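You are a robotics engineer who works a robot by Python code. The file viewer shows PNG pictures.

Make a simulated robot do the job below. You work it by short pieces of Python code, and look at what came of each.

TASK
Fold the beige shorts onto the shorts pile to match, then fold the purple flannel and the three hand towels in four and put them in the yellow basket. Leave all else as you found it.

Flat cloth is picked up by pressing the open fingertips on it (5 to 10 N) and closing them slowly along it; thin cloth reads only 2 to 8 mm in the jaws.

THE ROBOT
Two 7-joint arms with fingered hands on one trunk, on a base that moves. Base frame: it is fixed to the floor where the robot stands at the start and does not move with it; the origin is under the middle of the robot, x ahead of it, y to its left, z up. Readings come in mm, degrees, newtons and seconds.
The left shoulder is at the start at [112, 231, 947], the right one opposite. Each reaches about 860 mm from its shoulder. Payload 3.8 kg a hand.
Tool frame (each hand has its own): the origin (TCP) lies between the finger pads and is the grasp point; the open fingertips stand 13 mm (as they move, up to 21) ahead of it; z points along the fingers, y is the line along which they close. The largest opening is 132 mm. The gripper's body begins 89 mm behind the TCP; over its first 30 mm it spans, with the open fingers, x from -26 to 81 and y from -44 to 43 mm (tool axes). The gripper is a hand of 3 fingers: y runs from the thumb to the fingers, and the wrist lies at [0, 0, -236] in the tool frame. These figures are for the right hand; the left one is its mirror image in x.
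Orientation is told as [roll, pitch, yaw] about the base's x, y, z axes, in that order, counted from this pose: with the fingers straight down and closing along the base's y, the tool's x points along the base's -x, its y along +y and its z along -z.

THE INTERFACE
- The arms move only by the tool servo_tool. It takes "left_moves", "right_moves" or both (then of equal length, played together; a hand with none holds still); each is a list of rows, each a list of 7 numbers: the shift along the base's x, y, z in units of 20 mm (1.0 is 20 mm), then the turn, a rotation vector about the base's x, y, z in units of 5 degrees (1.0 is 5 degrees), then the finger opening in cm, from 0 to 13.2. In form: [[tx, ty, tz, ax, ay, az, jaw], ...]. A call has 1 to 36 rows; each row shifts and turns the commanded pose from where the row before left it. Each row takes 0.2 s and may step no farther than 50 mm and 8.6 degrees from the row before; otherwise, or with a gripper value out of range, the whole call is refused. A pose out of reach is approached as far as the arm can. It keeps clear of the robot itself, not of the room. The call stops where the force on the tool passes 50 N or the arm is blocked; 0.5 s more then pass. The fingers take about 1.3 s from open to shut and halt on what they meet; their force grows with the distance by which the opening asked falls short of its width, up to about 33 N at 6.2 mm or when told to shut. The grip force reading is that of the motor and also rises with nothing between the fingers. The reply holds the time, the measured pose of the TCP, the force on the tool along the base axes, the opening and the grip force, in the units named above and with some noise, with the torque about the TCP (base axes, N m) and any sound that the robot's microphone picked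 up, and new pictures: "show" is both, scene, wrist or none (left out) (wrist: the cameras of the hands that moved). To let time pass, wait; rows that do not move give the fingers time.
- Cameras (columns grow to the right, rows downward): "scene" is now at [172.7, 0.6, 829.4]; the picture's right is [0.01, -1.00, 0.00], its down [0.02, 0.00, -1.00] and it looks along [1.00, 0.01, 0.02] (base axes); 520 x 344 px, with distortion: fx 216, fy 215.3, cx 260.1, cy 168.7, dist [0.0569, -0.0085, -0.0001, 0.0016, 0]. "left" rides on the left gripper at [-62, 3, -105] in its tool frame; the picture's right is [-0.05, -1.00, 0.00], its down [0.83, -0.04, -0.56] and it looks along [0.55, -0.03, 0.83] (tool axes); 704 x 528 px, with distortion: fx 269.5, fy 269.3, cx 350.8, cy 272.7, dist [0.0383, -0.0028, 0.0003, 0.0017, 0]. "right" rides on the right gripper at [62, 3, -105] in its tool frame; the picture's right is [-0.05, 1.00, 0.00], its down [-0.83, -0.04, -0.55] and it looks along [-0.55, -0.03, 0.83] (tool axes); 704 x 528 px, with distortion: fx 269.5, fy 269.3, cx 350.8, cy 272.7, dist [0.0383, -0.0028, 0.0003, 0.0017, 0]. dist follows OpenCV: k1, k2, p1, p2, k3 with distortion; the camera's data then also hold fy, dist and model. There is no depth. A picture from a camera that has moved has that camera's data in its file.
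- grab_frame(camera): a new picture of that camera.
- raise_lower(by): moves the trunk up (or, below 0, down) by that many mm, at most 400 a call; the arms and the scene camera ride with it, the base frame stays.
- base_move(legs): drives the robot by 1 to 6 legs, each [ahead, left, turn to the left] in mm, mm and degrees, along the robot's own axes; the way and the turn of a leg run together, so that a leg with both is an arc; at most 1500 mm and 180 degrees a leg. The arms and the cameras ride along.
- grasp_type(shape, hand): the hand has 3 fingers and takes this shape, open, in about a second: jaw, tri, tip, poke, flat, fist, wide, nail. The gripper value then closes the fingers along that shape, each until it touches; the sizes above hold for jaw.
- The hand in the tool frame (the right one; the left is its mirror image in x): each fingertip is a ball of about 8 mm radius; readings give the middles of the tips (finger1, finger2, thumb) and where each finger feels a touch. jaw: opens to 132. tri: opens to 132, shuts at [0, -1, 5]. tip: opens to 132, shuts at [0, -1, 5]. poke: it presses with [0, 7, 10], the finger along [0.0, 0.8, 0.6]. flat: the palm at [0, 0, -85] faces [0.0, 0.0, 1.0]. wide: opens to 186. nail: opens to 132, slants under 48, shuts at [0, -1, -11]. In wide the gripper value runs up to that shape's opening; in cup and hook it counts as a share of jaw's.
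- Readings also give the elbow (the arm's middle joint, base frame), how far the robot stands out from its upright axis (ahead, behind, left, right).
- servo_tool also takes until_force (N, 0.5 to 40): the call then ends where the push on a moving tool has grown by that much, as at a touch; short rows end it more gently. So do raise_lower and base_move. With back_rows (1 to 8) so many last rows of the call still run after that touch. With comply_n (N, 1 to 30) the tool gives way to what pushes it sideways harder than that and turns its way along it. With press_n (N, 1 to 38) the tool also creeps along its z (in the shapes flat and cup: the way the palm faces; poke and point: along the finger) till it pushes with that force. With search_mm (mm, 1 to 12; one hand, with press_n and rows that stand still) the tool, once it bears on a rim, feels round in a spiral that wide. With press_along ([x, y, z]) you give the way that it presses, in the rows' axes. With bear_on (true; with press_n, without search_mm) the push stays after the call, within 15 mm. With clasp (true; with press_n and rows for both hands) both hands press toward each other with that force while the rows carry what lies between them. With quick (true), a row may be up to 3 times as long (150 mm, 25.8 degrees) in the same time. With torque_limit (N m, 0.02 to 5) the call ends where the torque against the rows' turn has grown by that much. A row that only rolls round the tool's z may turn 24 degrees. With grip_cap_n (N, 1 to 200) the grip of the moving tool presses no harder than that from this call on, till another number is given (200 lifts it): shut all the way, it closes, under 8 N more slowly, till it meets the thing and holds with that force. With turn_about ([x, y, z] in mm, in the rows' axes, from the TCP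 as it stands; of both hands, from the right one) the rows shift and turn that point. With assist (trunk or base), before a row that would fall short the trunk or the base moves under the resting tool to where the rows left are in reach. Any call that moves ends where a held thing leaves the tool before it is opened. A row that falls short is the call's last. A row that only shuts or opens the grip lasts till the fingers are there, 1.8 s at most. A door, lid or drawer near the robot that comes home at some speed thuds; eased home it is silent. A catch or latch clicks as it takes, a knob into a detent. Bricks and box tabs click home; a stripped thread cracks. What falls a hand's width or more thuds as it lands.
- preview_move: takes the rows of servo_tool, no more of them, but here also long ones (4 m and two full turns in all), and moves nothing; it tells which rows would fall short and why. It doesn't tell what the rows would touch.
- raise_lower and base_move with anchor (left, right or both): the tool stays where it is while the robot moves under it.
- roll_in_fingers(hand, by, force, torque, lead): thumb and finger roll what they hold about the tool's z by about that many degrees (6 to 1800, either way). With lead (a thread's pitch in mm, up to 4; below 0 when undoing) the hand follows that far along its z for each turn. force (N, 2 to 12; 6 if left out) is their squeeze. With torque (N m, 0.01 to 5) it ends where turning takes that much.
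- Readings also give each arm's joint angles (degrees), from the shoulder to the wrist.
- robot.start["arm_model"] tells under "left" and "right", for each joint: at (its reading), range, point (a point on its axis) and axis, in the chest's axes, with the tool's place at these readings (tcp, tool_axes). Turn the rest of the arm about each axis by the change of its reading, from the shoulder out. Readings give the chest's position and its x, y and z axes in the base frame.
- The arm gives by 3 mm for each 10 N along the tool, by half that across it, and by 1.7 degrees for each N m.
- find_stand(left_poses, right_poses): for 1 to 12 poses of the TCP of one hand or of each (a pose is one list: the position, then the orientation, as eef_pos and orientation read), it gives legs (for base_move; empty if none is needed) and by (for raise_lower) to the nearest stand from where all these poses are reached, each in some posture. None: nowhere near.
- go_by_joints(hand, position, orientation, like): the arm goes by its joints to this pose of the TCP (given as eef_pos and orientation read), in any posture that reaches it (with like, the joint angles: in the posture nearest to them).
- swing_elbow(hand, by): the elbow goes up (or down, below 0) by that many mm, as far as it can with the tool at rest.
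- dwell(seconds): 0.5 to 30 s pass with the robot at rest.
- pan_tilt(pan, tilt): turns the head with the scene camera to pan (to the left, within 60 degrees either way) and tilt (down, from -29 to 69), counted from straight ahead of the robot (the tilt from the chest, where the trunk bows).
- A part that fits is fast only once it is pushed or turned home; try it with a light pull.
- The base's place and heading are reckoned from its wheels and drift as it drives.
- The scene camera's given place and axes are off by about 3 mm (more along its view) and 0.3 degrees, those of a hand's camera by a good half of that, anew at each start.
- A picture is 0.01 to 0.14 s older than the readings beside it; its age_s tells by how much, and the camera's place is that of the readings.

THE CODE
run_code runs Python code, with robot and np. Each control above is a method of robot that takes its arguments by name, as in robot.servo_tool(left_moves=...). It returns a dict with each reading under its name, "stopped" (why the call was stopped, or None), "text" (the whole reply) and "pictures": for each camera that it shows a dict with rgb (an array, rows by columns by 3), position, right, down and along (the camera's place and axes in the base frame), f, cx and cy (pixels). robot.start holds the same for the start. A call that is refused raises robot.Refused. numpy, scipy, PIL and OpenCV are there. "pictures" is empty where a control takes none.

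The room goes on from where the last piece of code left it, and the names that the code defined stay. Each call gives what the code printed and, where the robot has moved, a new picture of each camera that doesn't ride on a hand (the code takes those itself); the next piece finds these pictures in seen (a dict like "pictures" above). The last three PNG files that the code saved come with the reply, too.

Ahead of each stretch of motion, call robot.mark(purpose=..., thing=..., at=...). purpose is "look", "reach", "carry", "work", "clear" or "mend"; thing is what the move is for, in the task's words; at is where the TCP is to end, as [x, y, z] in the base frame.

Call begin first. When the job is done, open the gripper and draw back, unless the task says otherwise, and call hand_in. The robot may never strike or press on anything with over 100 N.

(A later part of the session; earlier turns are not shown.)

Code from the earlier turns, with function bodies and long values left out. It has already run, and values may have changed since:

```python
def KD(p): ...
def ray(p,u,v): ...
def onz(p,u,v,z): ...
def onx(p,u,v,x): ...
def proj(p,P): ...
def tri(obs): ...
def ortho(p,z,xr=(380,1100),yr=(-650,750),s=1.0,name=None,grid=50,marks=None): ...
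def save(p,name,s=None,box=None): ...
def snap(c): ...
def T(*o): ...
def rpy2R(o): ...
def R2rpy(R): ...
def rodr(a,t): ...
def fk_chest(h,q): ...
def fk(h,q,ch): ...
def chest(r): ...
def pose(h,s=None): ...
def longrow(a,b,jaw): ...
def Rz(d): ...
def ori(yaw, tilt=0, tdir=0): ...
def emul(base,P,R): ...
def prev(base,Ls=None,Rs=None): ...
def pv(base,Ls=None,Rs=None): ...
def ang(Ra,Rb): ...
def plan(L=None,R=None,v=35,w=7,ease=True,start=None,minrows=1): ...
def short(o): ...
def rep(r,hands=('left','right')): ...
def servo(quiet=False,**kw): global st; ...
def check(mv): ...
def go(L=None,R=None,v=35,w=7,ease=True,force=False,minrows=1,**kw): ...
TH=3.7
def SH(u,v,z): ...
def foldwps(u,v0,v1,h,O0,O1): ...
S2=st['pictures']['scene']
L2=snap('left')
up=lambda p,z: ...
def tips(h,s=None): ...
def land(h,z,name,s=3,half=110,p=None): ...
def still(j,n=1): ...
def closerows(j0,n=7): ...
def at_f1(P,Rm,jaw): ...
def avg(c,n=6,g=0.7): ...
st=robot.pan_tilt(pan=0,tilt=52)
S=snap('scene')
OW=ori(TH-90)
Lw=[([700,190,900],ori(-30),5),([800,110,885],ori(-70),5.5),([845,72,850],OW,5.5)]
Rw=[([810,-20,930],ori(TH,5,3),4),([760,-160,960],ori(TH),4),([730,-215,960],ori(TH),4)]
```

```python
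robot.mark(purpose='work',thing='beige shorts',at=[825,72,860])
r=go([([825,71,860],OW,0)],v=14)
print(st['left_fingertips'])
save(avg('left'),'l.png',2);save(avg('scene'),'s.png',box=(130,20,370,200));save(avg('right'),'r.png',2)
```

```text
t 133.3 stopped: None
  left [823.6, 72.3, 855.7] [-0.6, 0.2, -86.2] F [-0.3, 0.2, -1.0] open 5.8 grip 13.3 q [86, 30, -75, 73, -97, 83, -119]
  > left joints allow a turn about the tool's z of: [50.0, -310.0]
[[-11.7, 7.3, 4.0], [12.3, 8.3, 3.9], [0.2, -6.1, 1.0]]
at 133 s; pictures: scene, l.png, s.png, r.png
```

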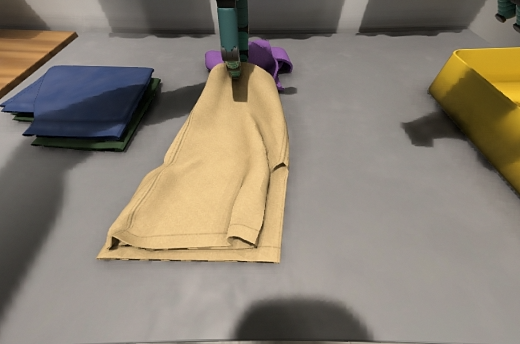

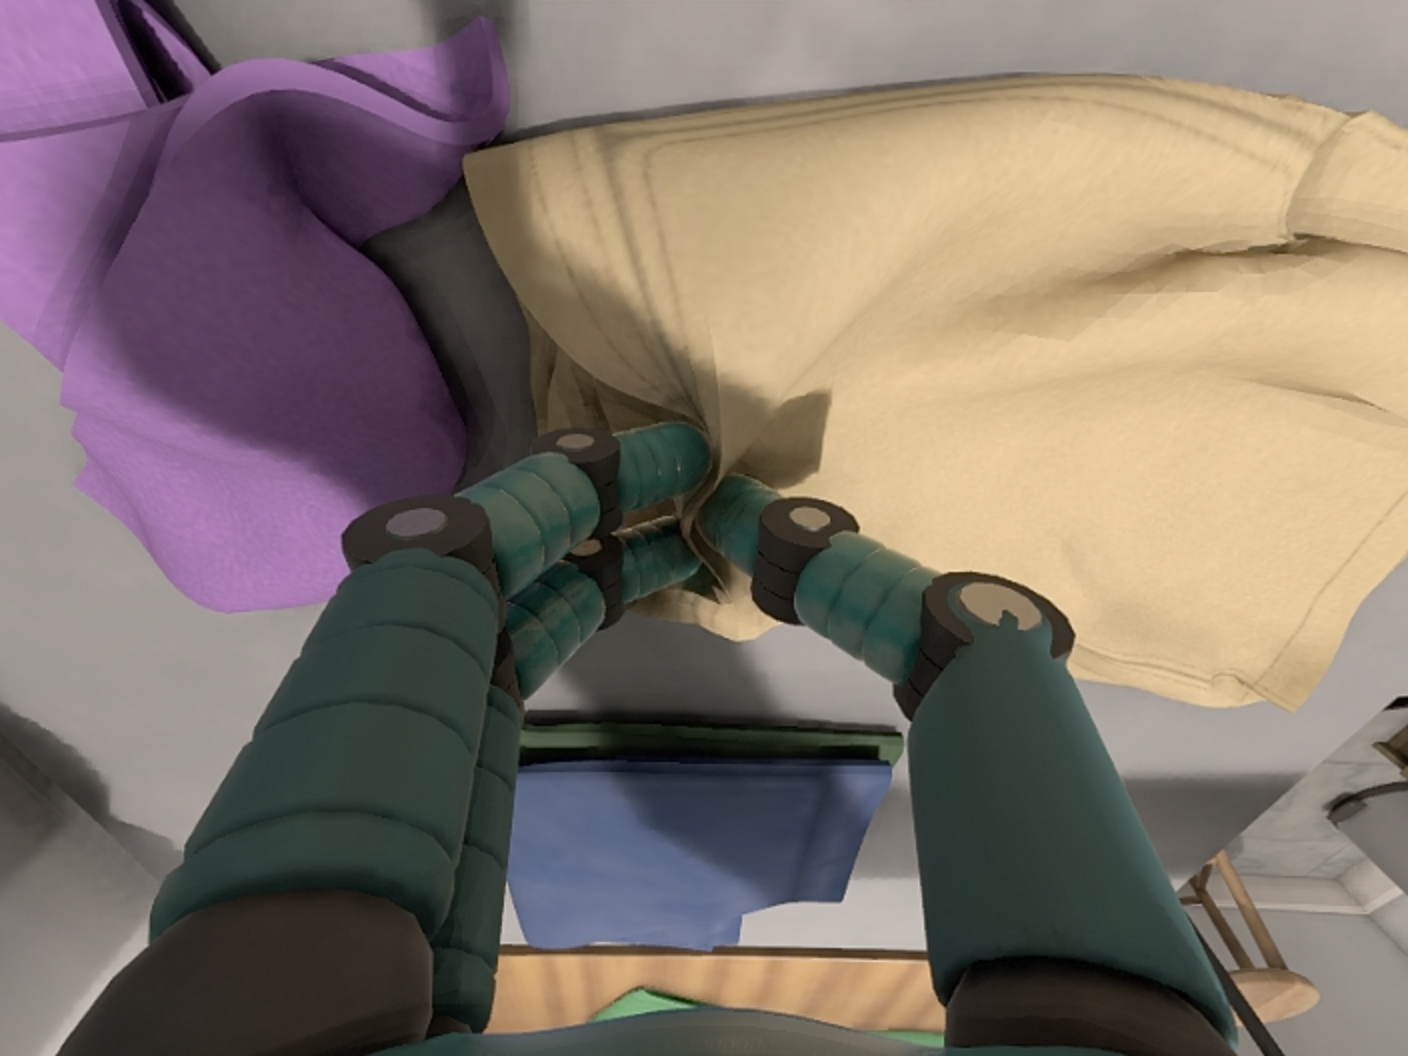

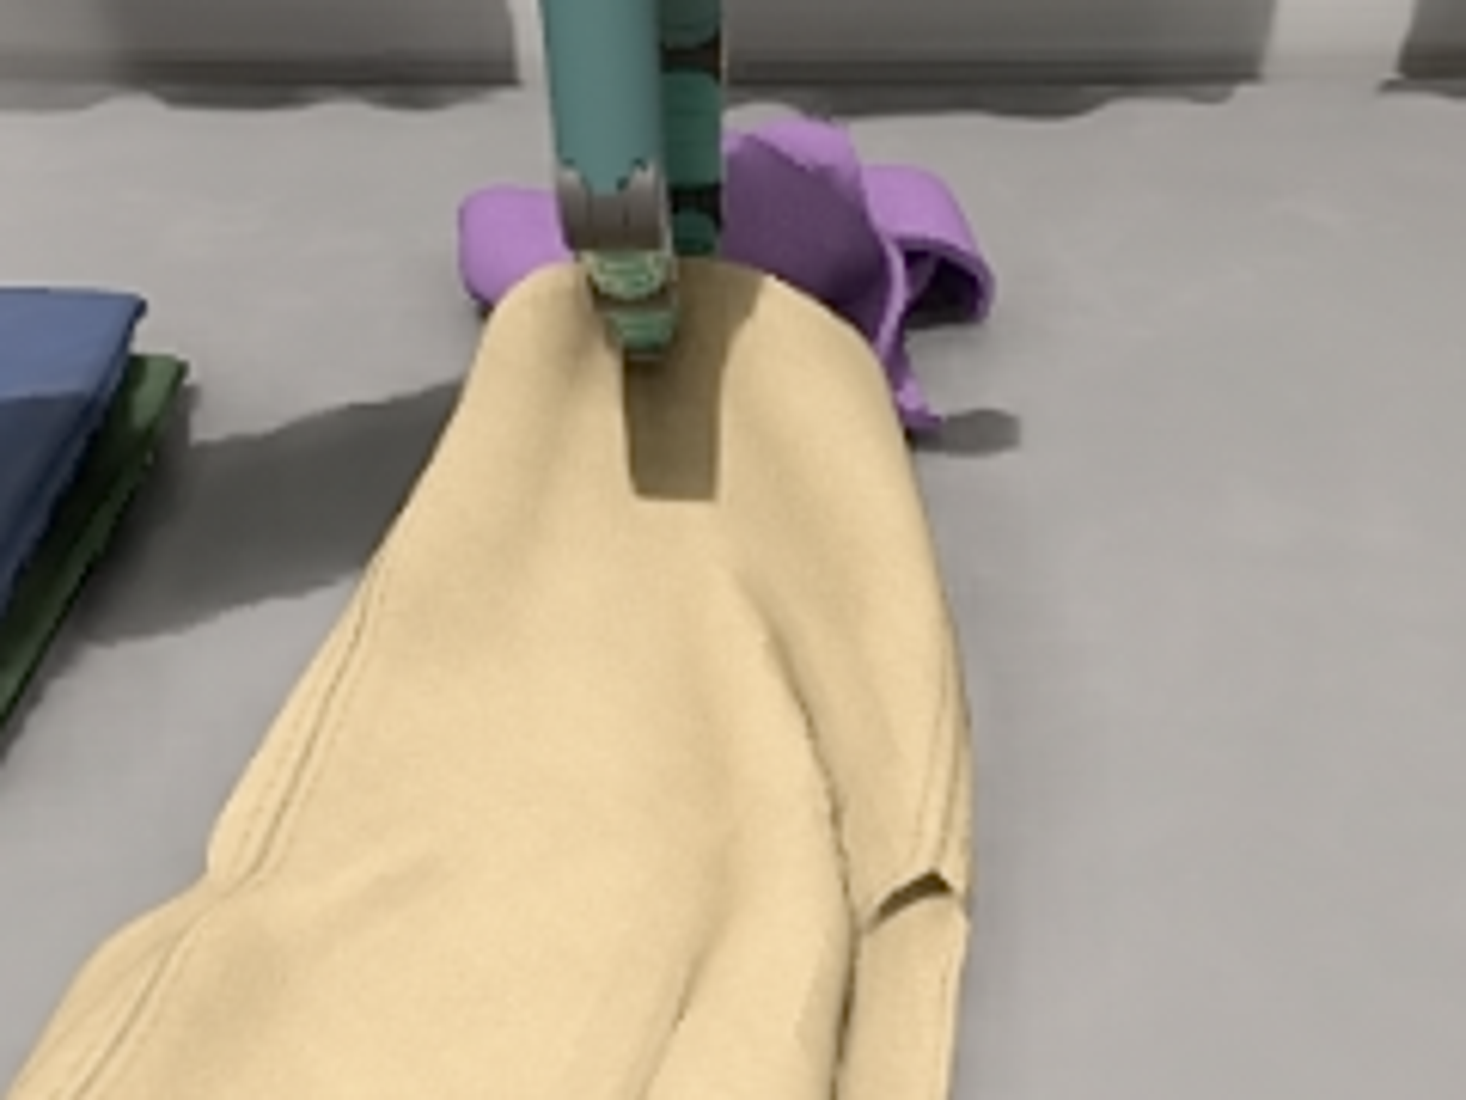

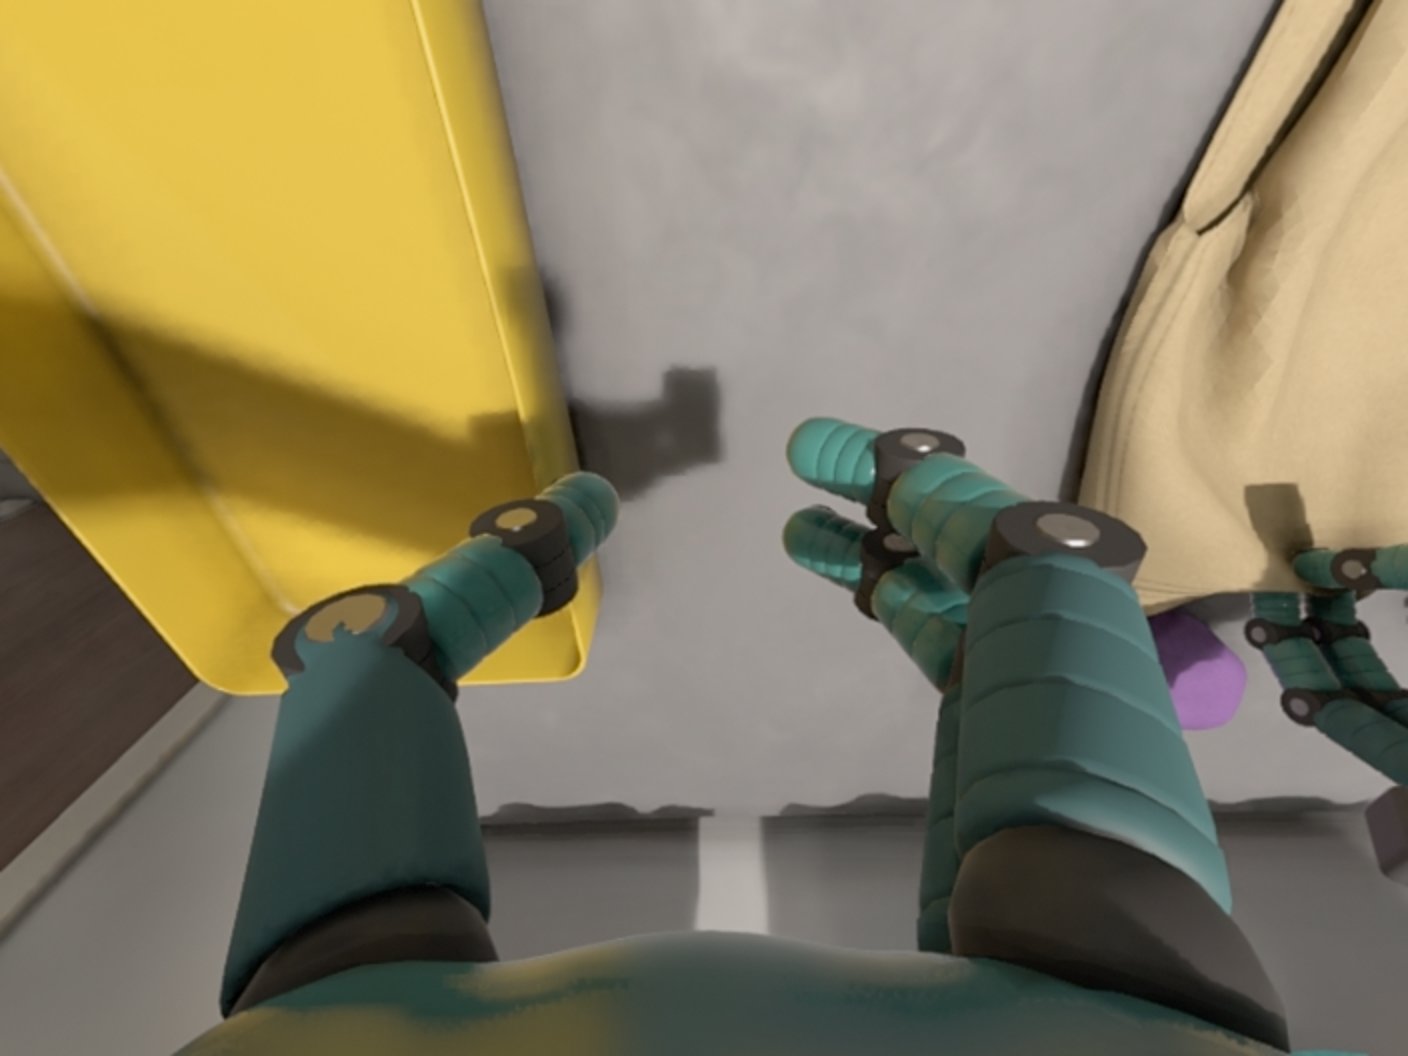

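```python
robot.mark(purpose='mend',thing='beige shorts',at=[840,72,797])
OW2=ori(TH-90,2.5,TH)
r=go([([840,72,801],OW2,0)],v=16)
rows=[[0,0,0,0,0,0,float(j)] for j in np.linspace(1.2,6.0,7)]+still(6.0,3)
r=servo(left_moves=rows,press_n=6)
r=servo(left_moves=still(6.0,4),press_n=10)
print(st['left_torque'],st['left_fingertips'])
save(avg('left'),'l.png',2);save(avg('scene'),'s.png',3)
```

```text
t 135.1 stopped: None
  left [839.8, 72.0, 801.4] [2.5, 0.0, -86.3] F [0.0, -0.3, 0.6] open 5.8 grip 12.8 q [82, 26, -78, 67, -102, 76, -121]
  > left joints allow a turn about the tool's z of: [50.0, -320.0]
t 138.4 stopped: None
  left [840.9, 71.0, 797.8] [2.0, 0.0, -86.2] F [-2.5, 0.8, 7.8] open 64.3 grip 0.0 q [82, 25, -78, 66, -102, 76, -122]
  > left joints allow a turn about the tool's z of: [50.0, -320.0]
t 139.3 stopped: None
  left [840.8, 71.0, 797.5] [1.9, -0.1, -86.2] F [-1.6, -0.8, 9.6] open 60.1 grip 0.1 q [82, 25, -78, 66, -102, 76, -122]
  > left joints allow a turn about the tool's z of: [50.0, -320.0]
[-0.01, 0.41, -0.01] [[-11.0, 39.2, 5.7], [12.4, 38.2, 5.3], [0.3, -39.3, 3.5]]
at 139 s; pictures: scene, l.png, s.png
```

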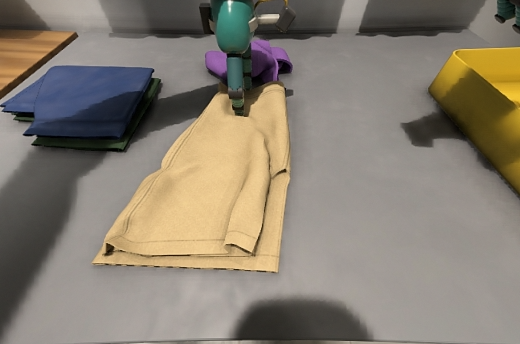

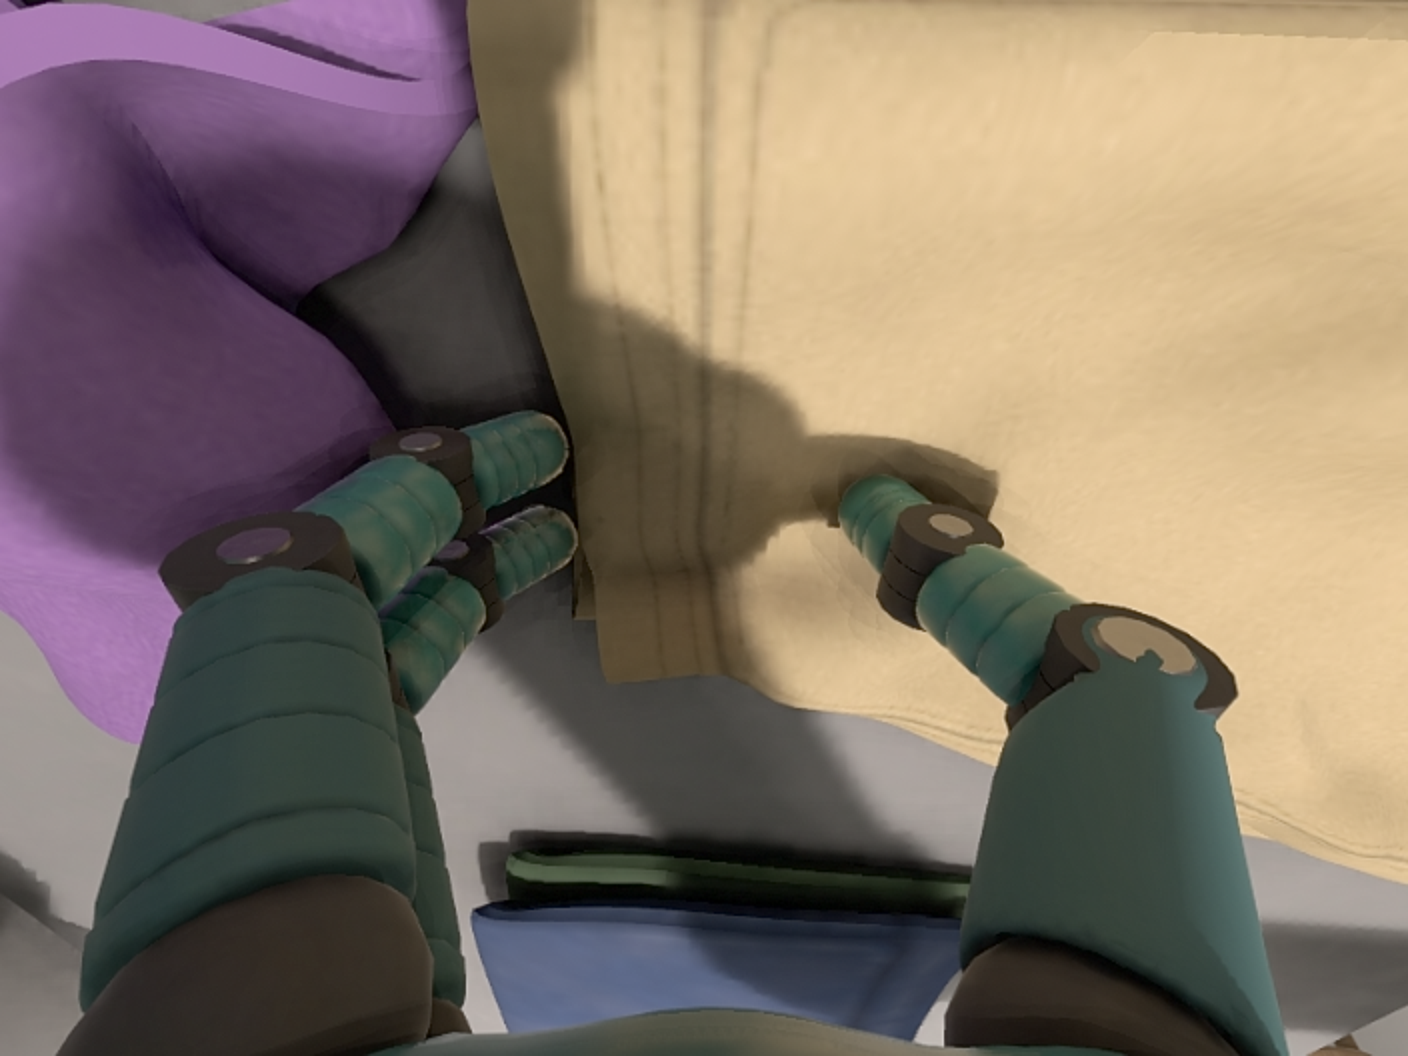

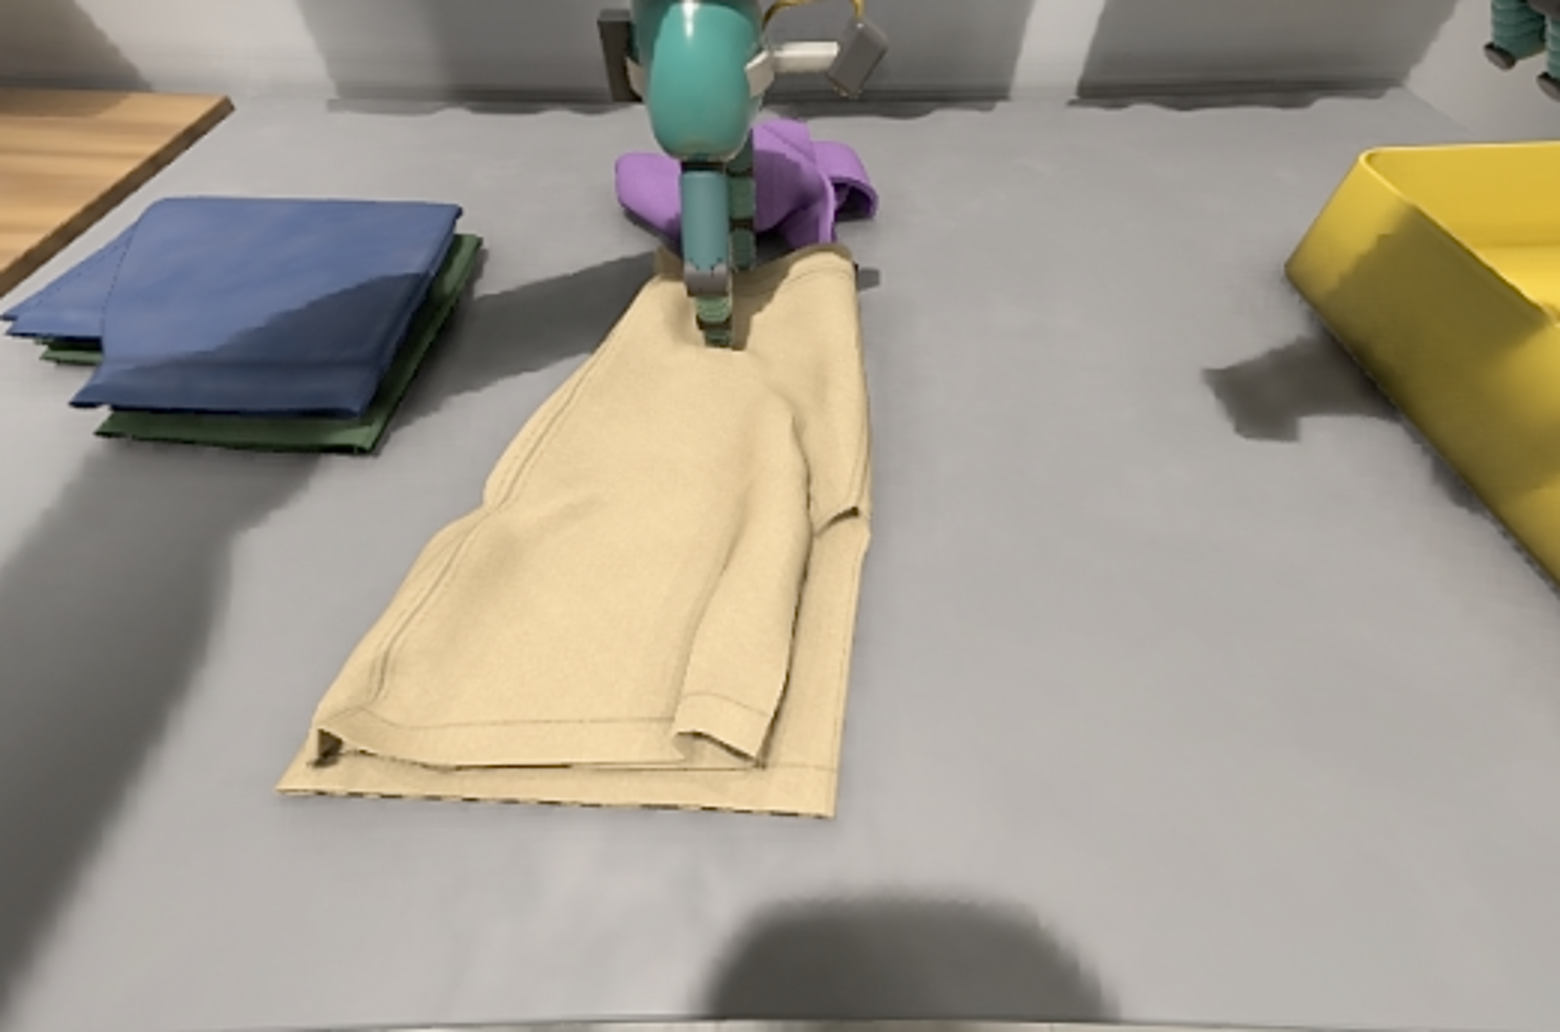

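```python
def tiltrow(deg,j,tdir=TH,sh=(0,0,0)):
    ax=np.array([np.sin(np.radians(tdir)),-np.cos(np.radians(tdir)),0])
    return [float(x/20) for x in sh]+[float(x) for x in ax*deg/5]+[float(j)]
r=servo(left_moves=[tiltrow(-1.3,6.0) for _ in range(3)]+still(6.0,3),press_n=10,press_along=[0,0,-1])
print(st['left_torque'],st['left_fingertips'],tips('left'))
```

```text
t 141.0 stopped: None
  left [841.1, 70.2, 794.5] [-0.9, -0.1, -86.4] F [-1.0, 1.0, 10.4] open 59.1 grip 0.1 q [82, 23, -77, 61, -99, 78, -126]
  > left_touch: [[-11.2, 37.9, 15.1], [12.3, 37.7, 15.1], -]
  > left joints allow a turn about the tool's z of: [40.0, -300.0]
[0.05, 0.0, 0.01] [[-11.7, 38.0, 4.4], [12.4, 38.2, 5.3], [0.3, -39.3, 3.5]] [[879.7  60.9 789.5]
 [878.4  85.  788.6]
 [801.8  68.  791.6]]
at 141 s; pictures: scene
```

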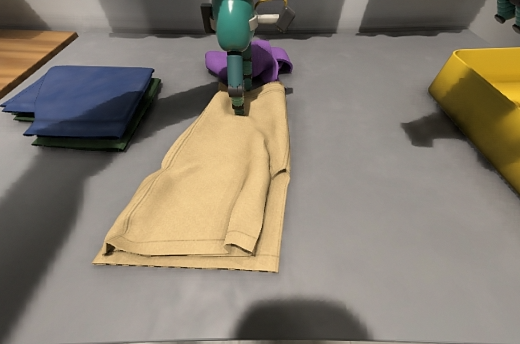

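```python
js=np.linspace(6.0,0,10)[1:]
rows=[tiltrow(-0.3,j) for j in js]+still(0,2)
r=servo(left_moves=rows,press_n=9,press_along=[0,0,-1],grip_cap_n=14)
print(st['left_torque'],st['left_fingertips'])
save(avg('left'),'l.png',box=(150,100,550,400));save(avg('scene'),'s.png',3)
```

```text
t 143.6 stopped: None
  left [842.2, 69.9, 792.7] [-3.8, -0.3, -86.6] F [0.7, 0.3, 9.6] open 14.5 grip 14.7 q [82, 22, -77, 56, -96, 79, -130]
  > left_touch: [[-9.3, 10.2, 13.1], [15.2, 9.2, 12.8], -]
  > left joints allow a turn about the tool's z of: [40.0, -300.0]
[0.0, -0.01, 0.04] [[-12.5, 11.6, 4.1], [11.3, 10.1, 4.2], [-0.4, -9.5, 0.8]]
at 144 s; pictures: scene, l.png, s.png
```

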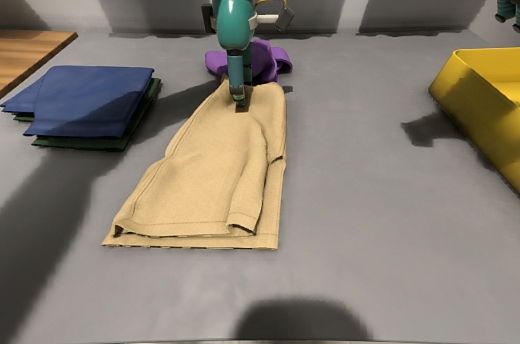

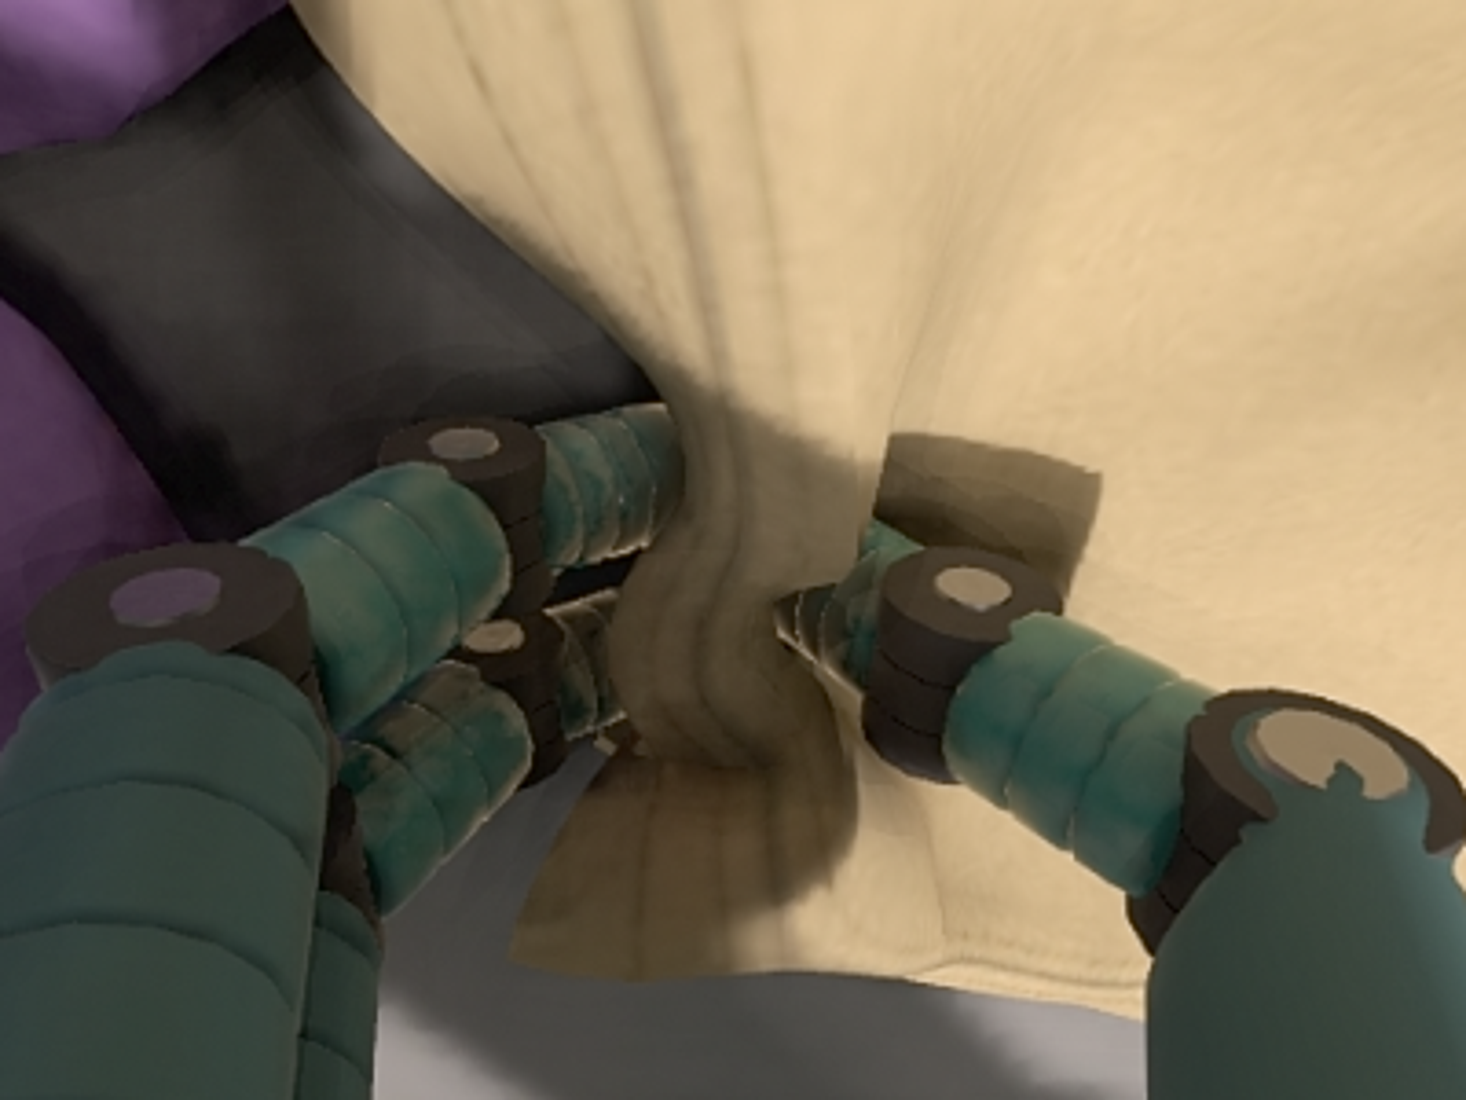

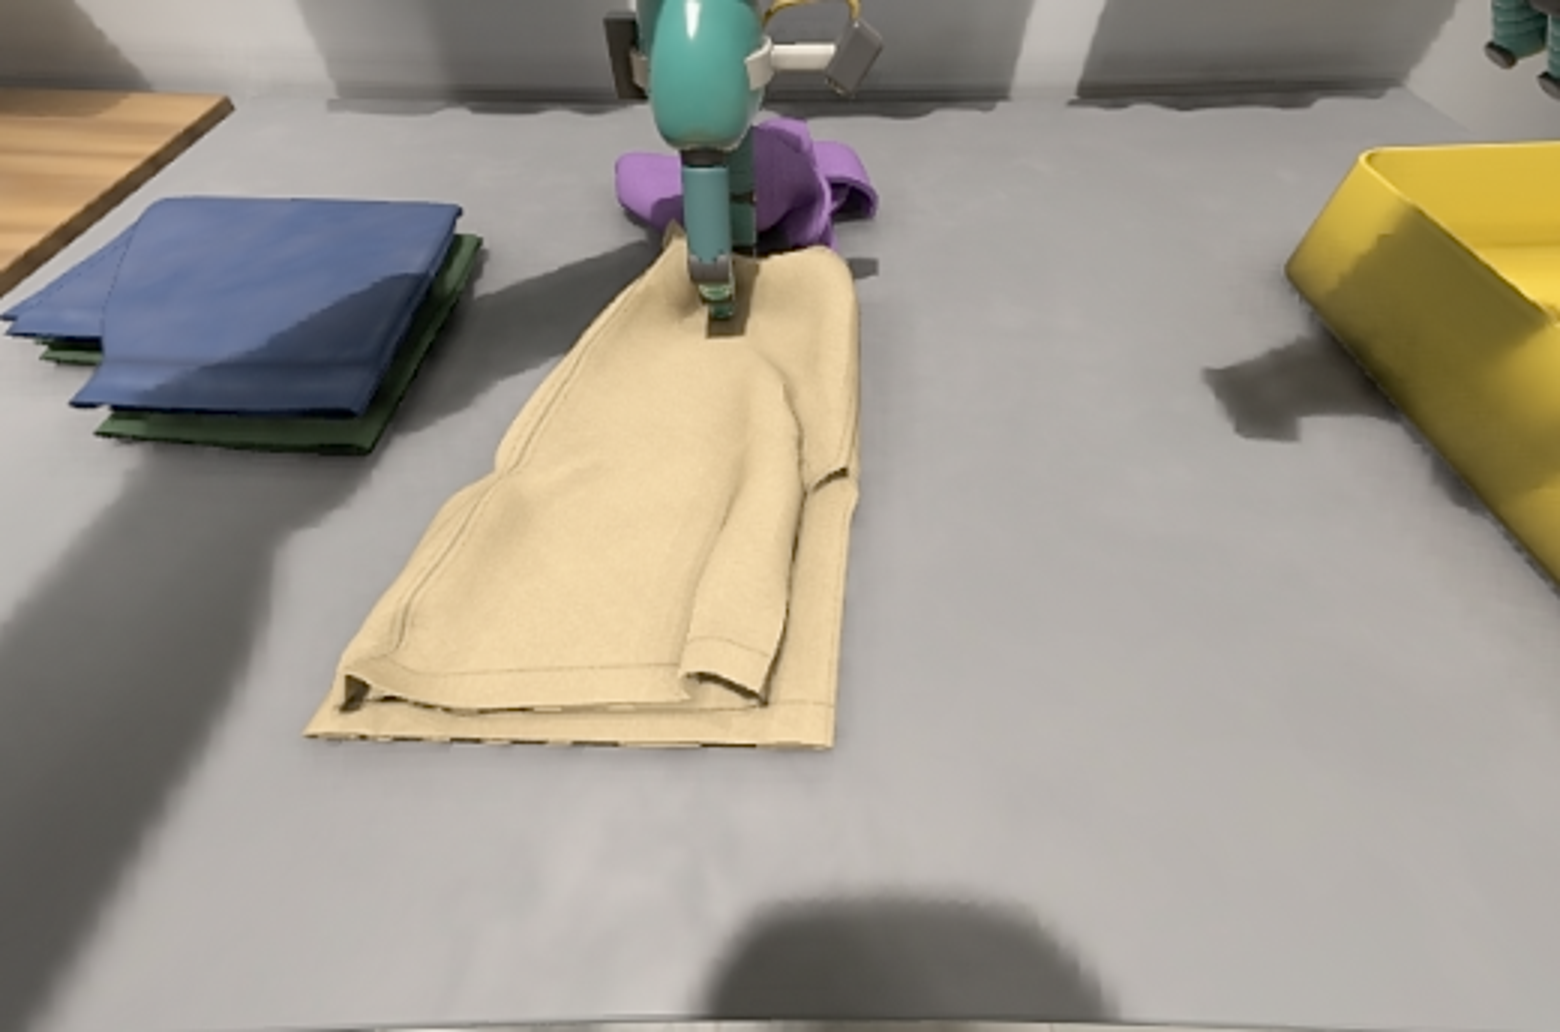

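```python
robot.mark(purpose='carry',thing='beige shorts',at=[735,85,1085])
r=go([([820,70,880],OW,0),([770,75,990],ori(TH-90,8,TH),0),([735,85,1085],ori(TH-90,15,TH),0)],v=24)
print(st['left_fingertips'])
save(avg('left'),'l.png',2);save(avg('scene'),'s.png',3);save(avg('right'),'r.png',2)
```

```text
t 147.3 stopped: None
  left [731.4, 86.5, 1080.5] [14.6, 0.2, -86.0] F [0.4, 0.3, -1.1] open 7.2 grip 13.7 q [102, 48, -64, 113, -89, 97, -93]
  > left joints allow a turn about the tool's z of: [70.0, -260.0]
[[-12.3, 10.4, 5.5], [12.2, 8.5, 4.4], [-0.1, -9.3, 1.9]]
at 152 s; pictures: scene, l.png, s.png, r.png
```

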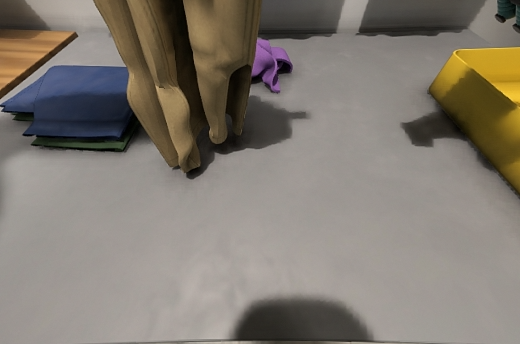

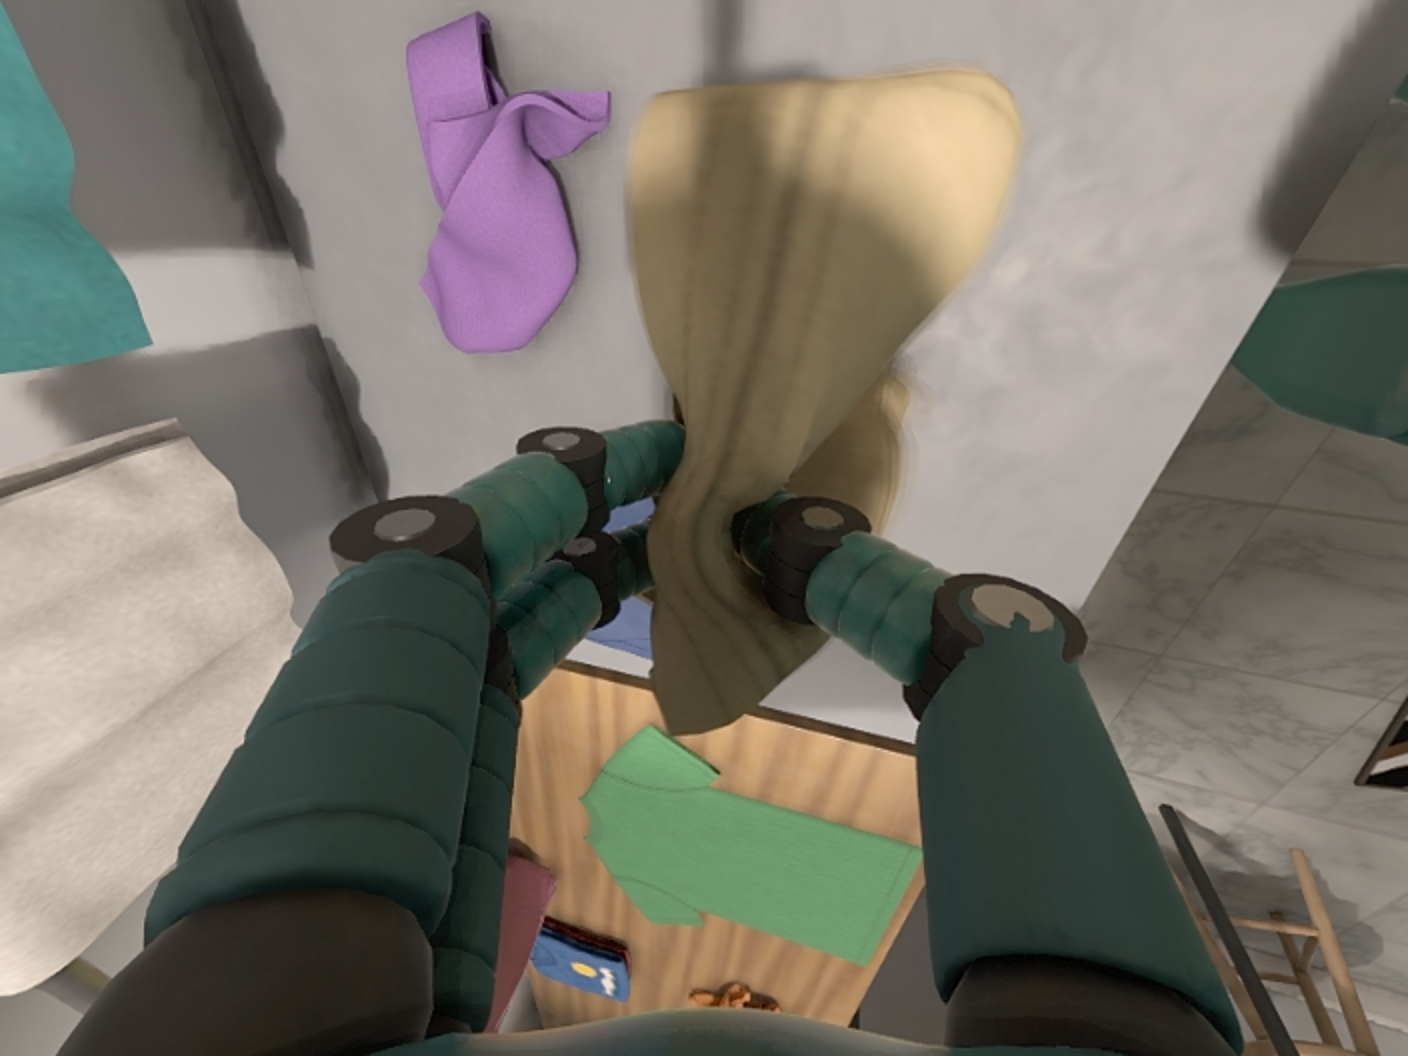

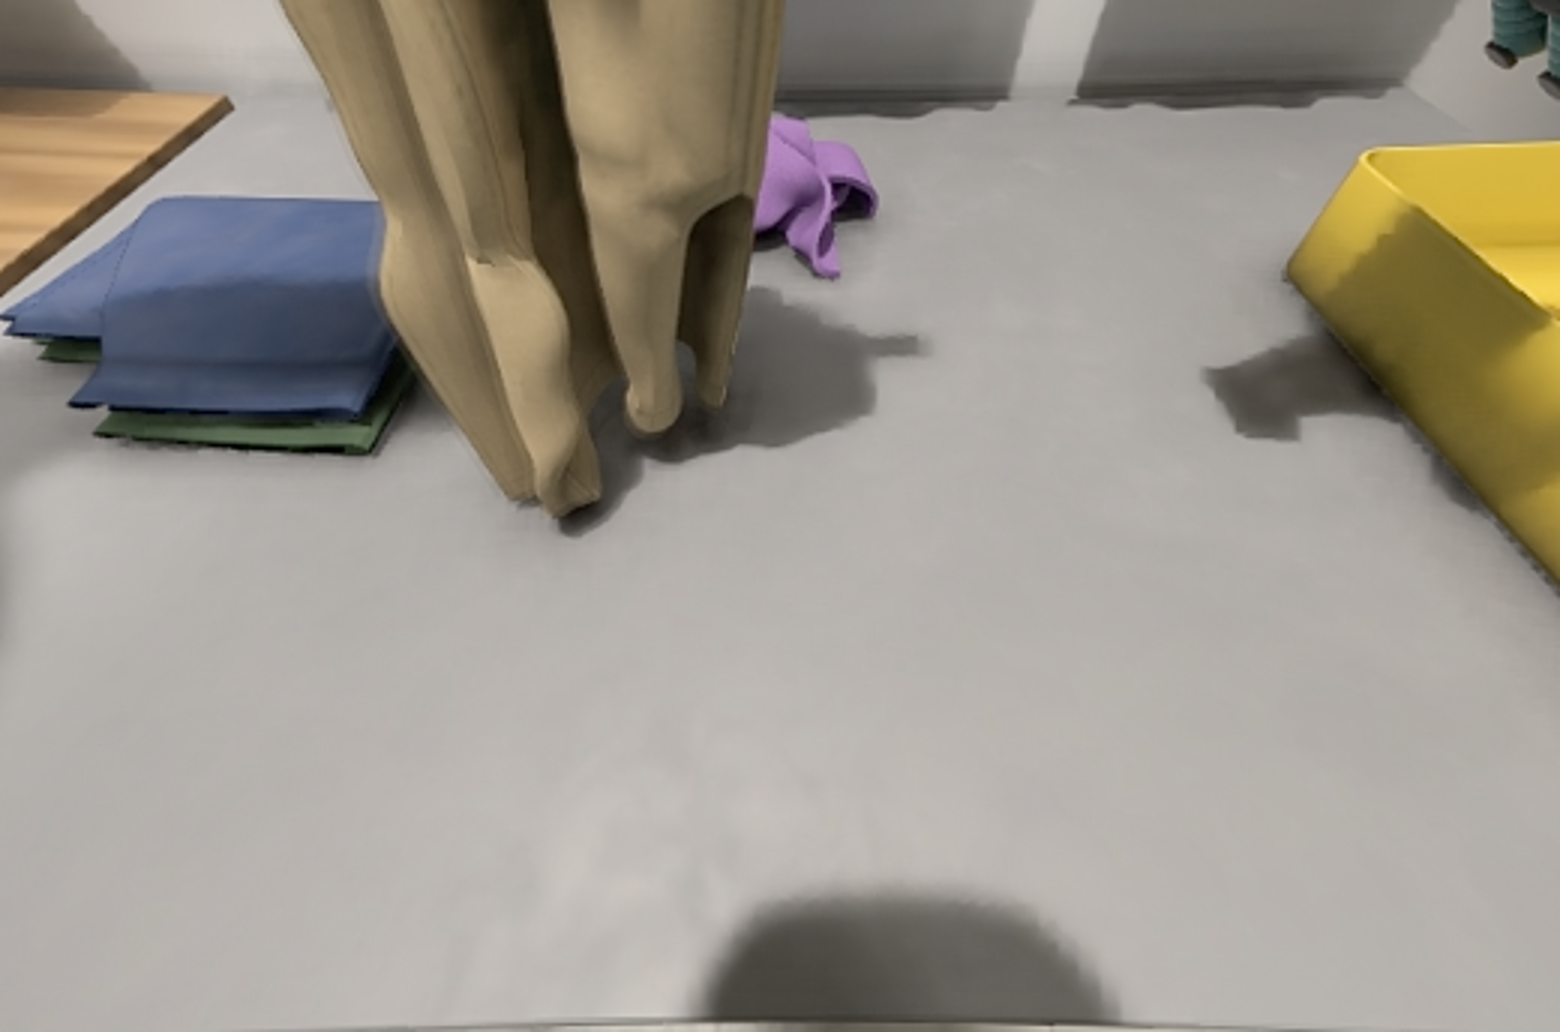

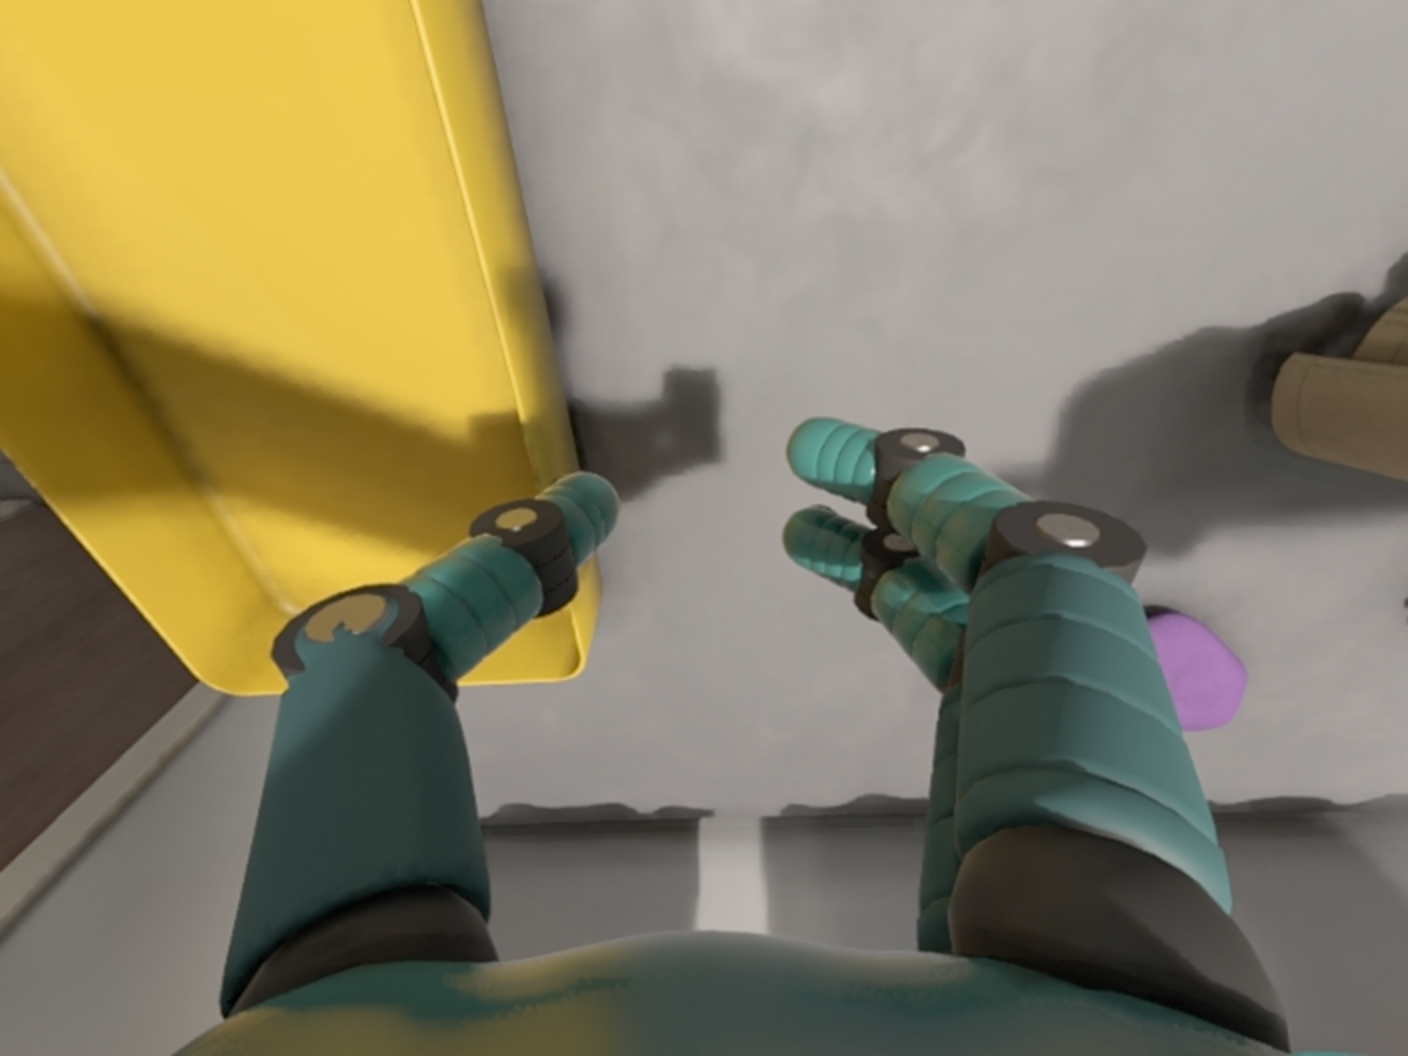

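```python
robot.mark(purpose='carry',thing='beige shorts',at=[915,340,945])
Lw=[([690,210,1100],ori(TH-90,18,TH),0),([655,330,1090],ori(TH-90,20,TH),0),([700,338,1010],ori(TH-90,20,TH),0),([790,339,955],ori(TH-90,22,TH),0),([915,340,945],ori(TH-90,28,TH),0)]
print(check(plan(Lw,v=22)))
r=go(Lw,v=22)
print(st['left_fingertips'])
robot.mark(purpose='look',thing='beige shorts',at=[915,340,945])
st=robot.pan_tilt(pan=25,tilt=38)
S=snap('scene');save(S,'s.png',3);save(snap('left'),'l.png',2)
ortho(S,810,xr=(600,1000),yr=(150,520),s=2.7,name='o1.png',grid=20)
```

```text
every row is in reach
t 158.4 stopped: None
  left [916.8, 340.2, 944.4] [27.9, 0.0, -86.3] F [0.1, -0.1, 0.2] open 7.1 grip 13.4 q [76, 66, -66, 88, -110, 65, -137]
  > left joints allow a turn about the tool's z of: [40.0, -340.0]
[[-12.3, 10.4, 5.5], [12.2, 8.5, 4.4], [-0.1, -9.3, 1.9]]
at 160 s; pictures: scene, s.png, l.png, o1.png
```

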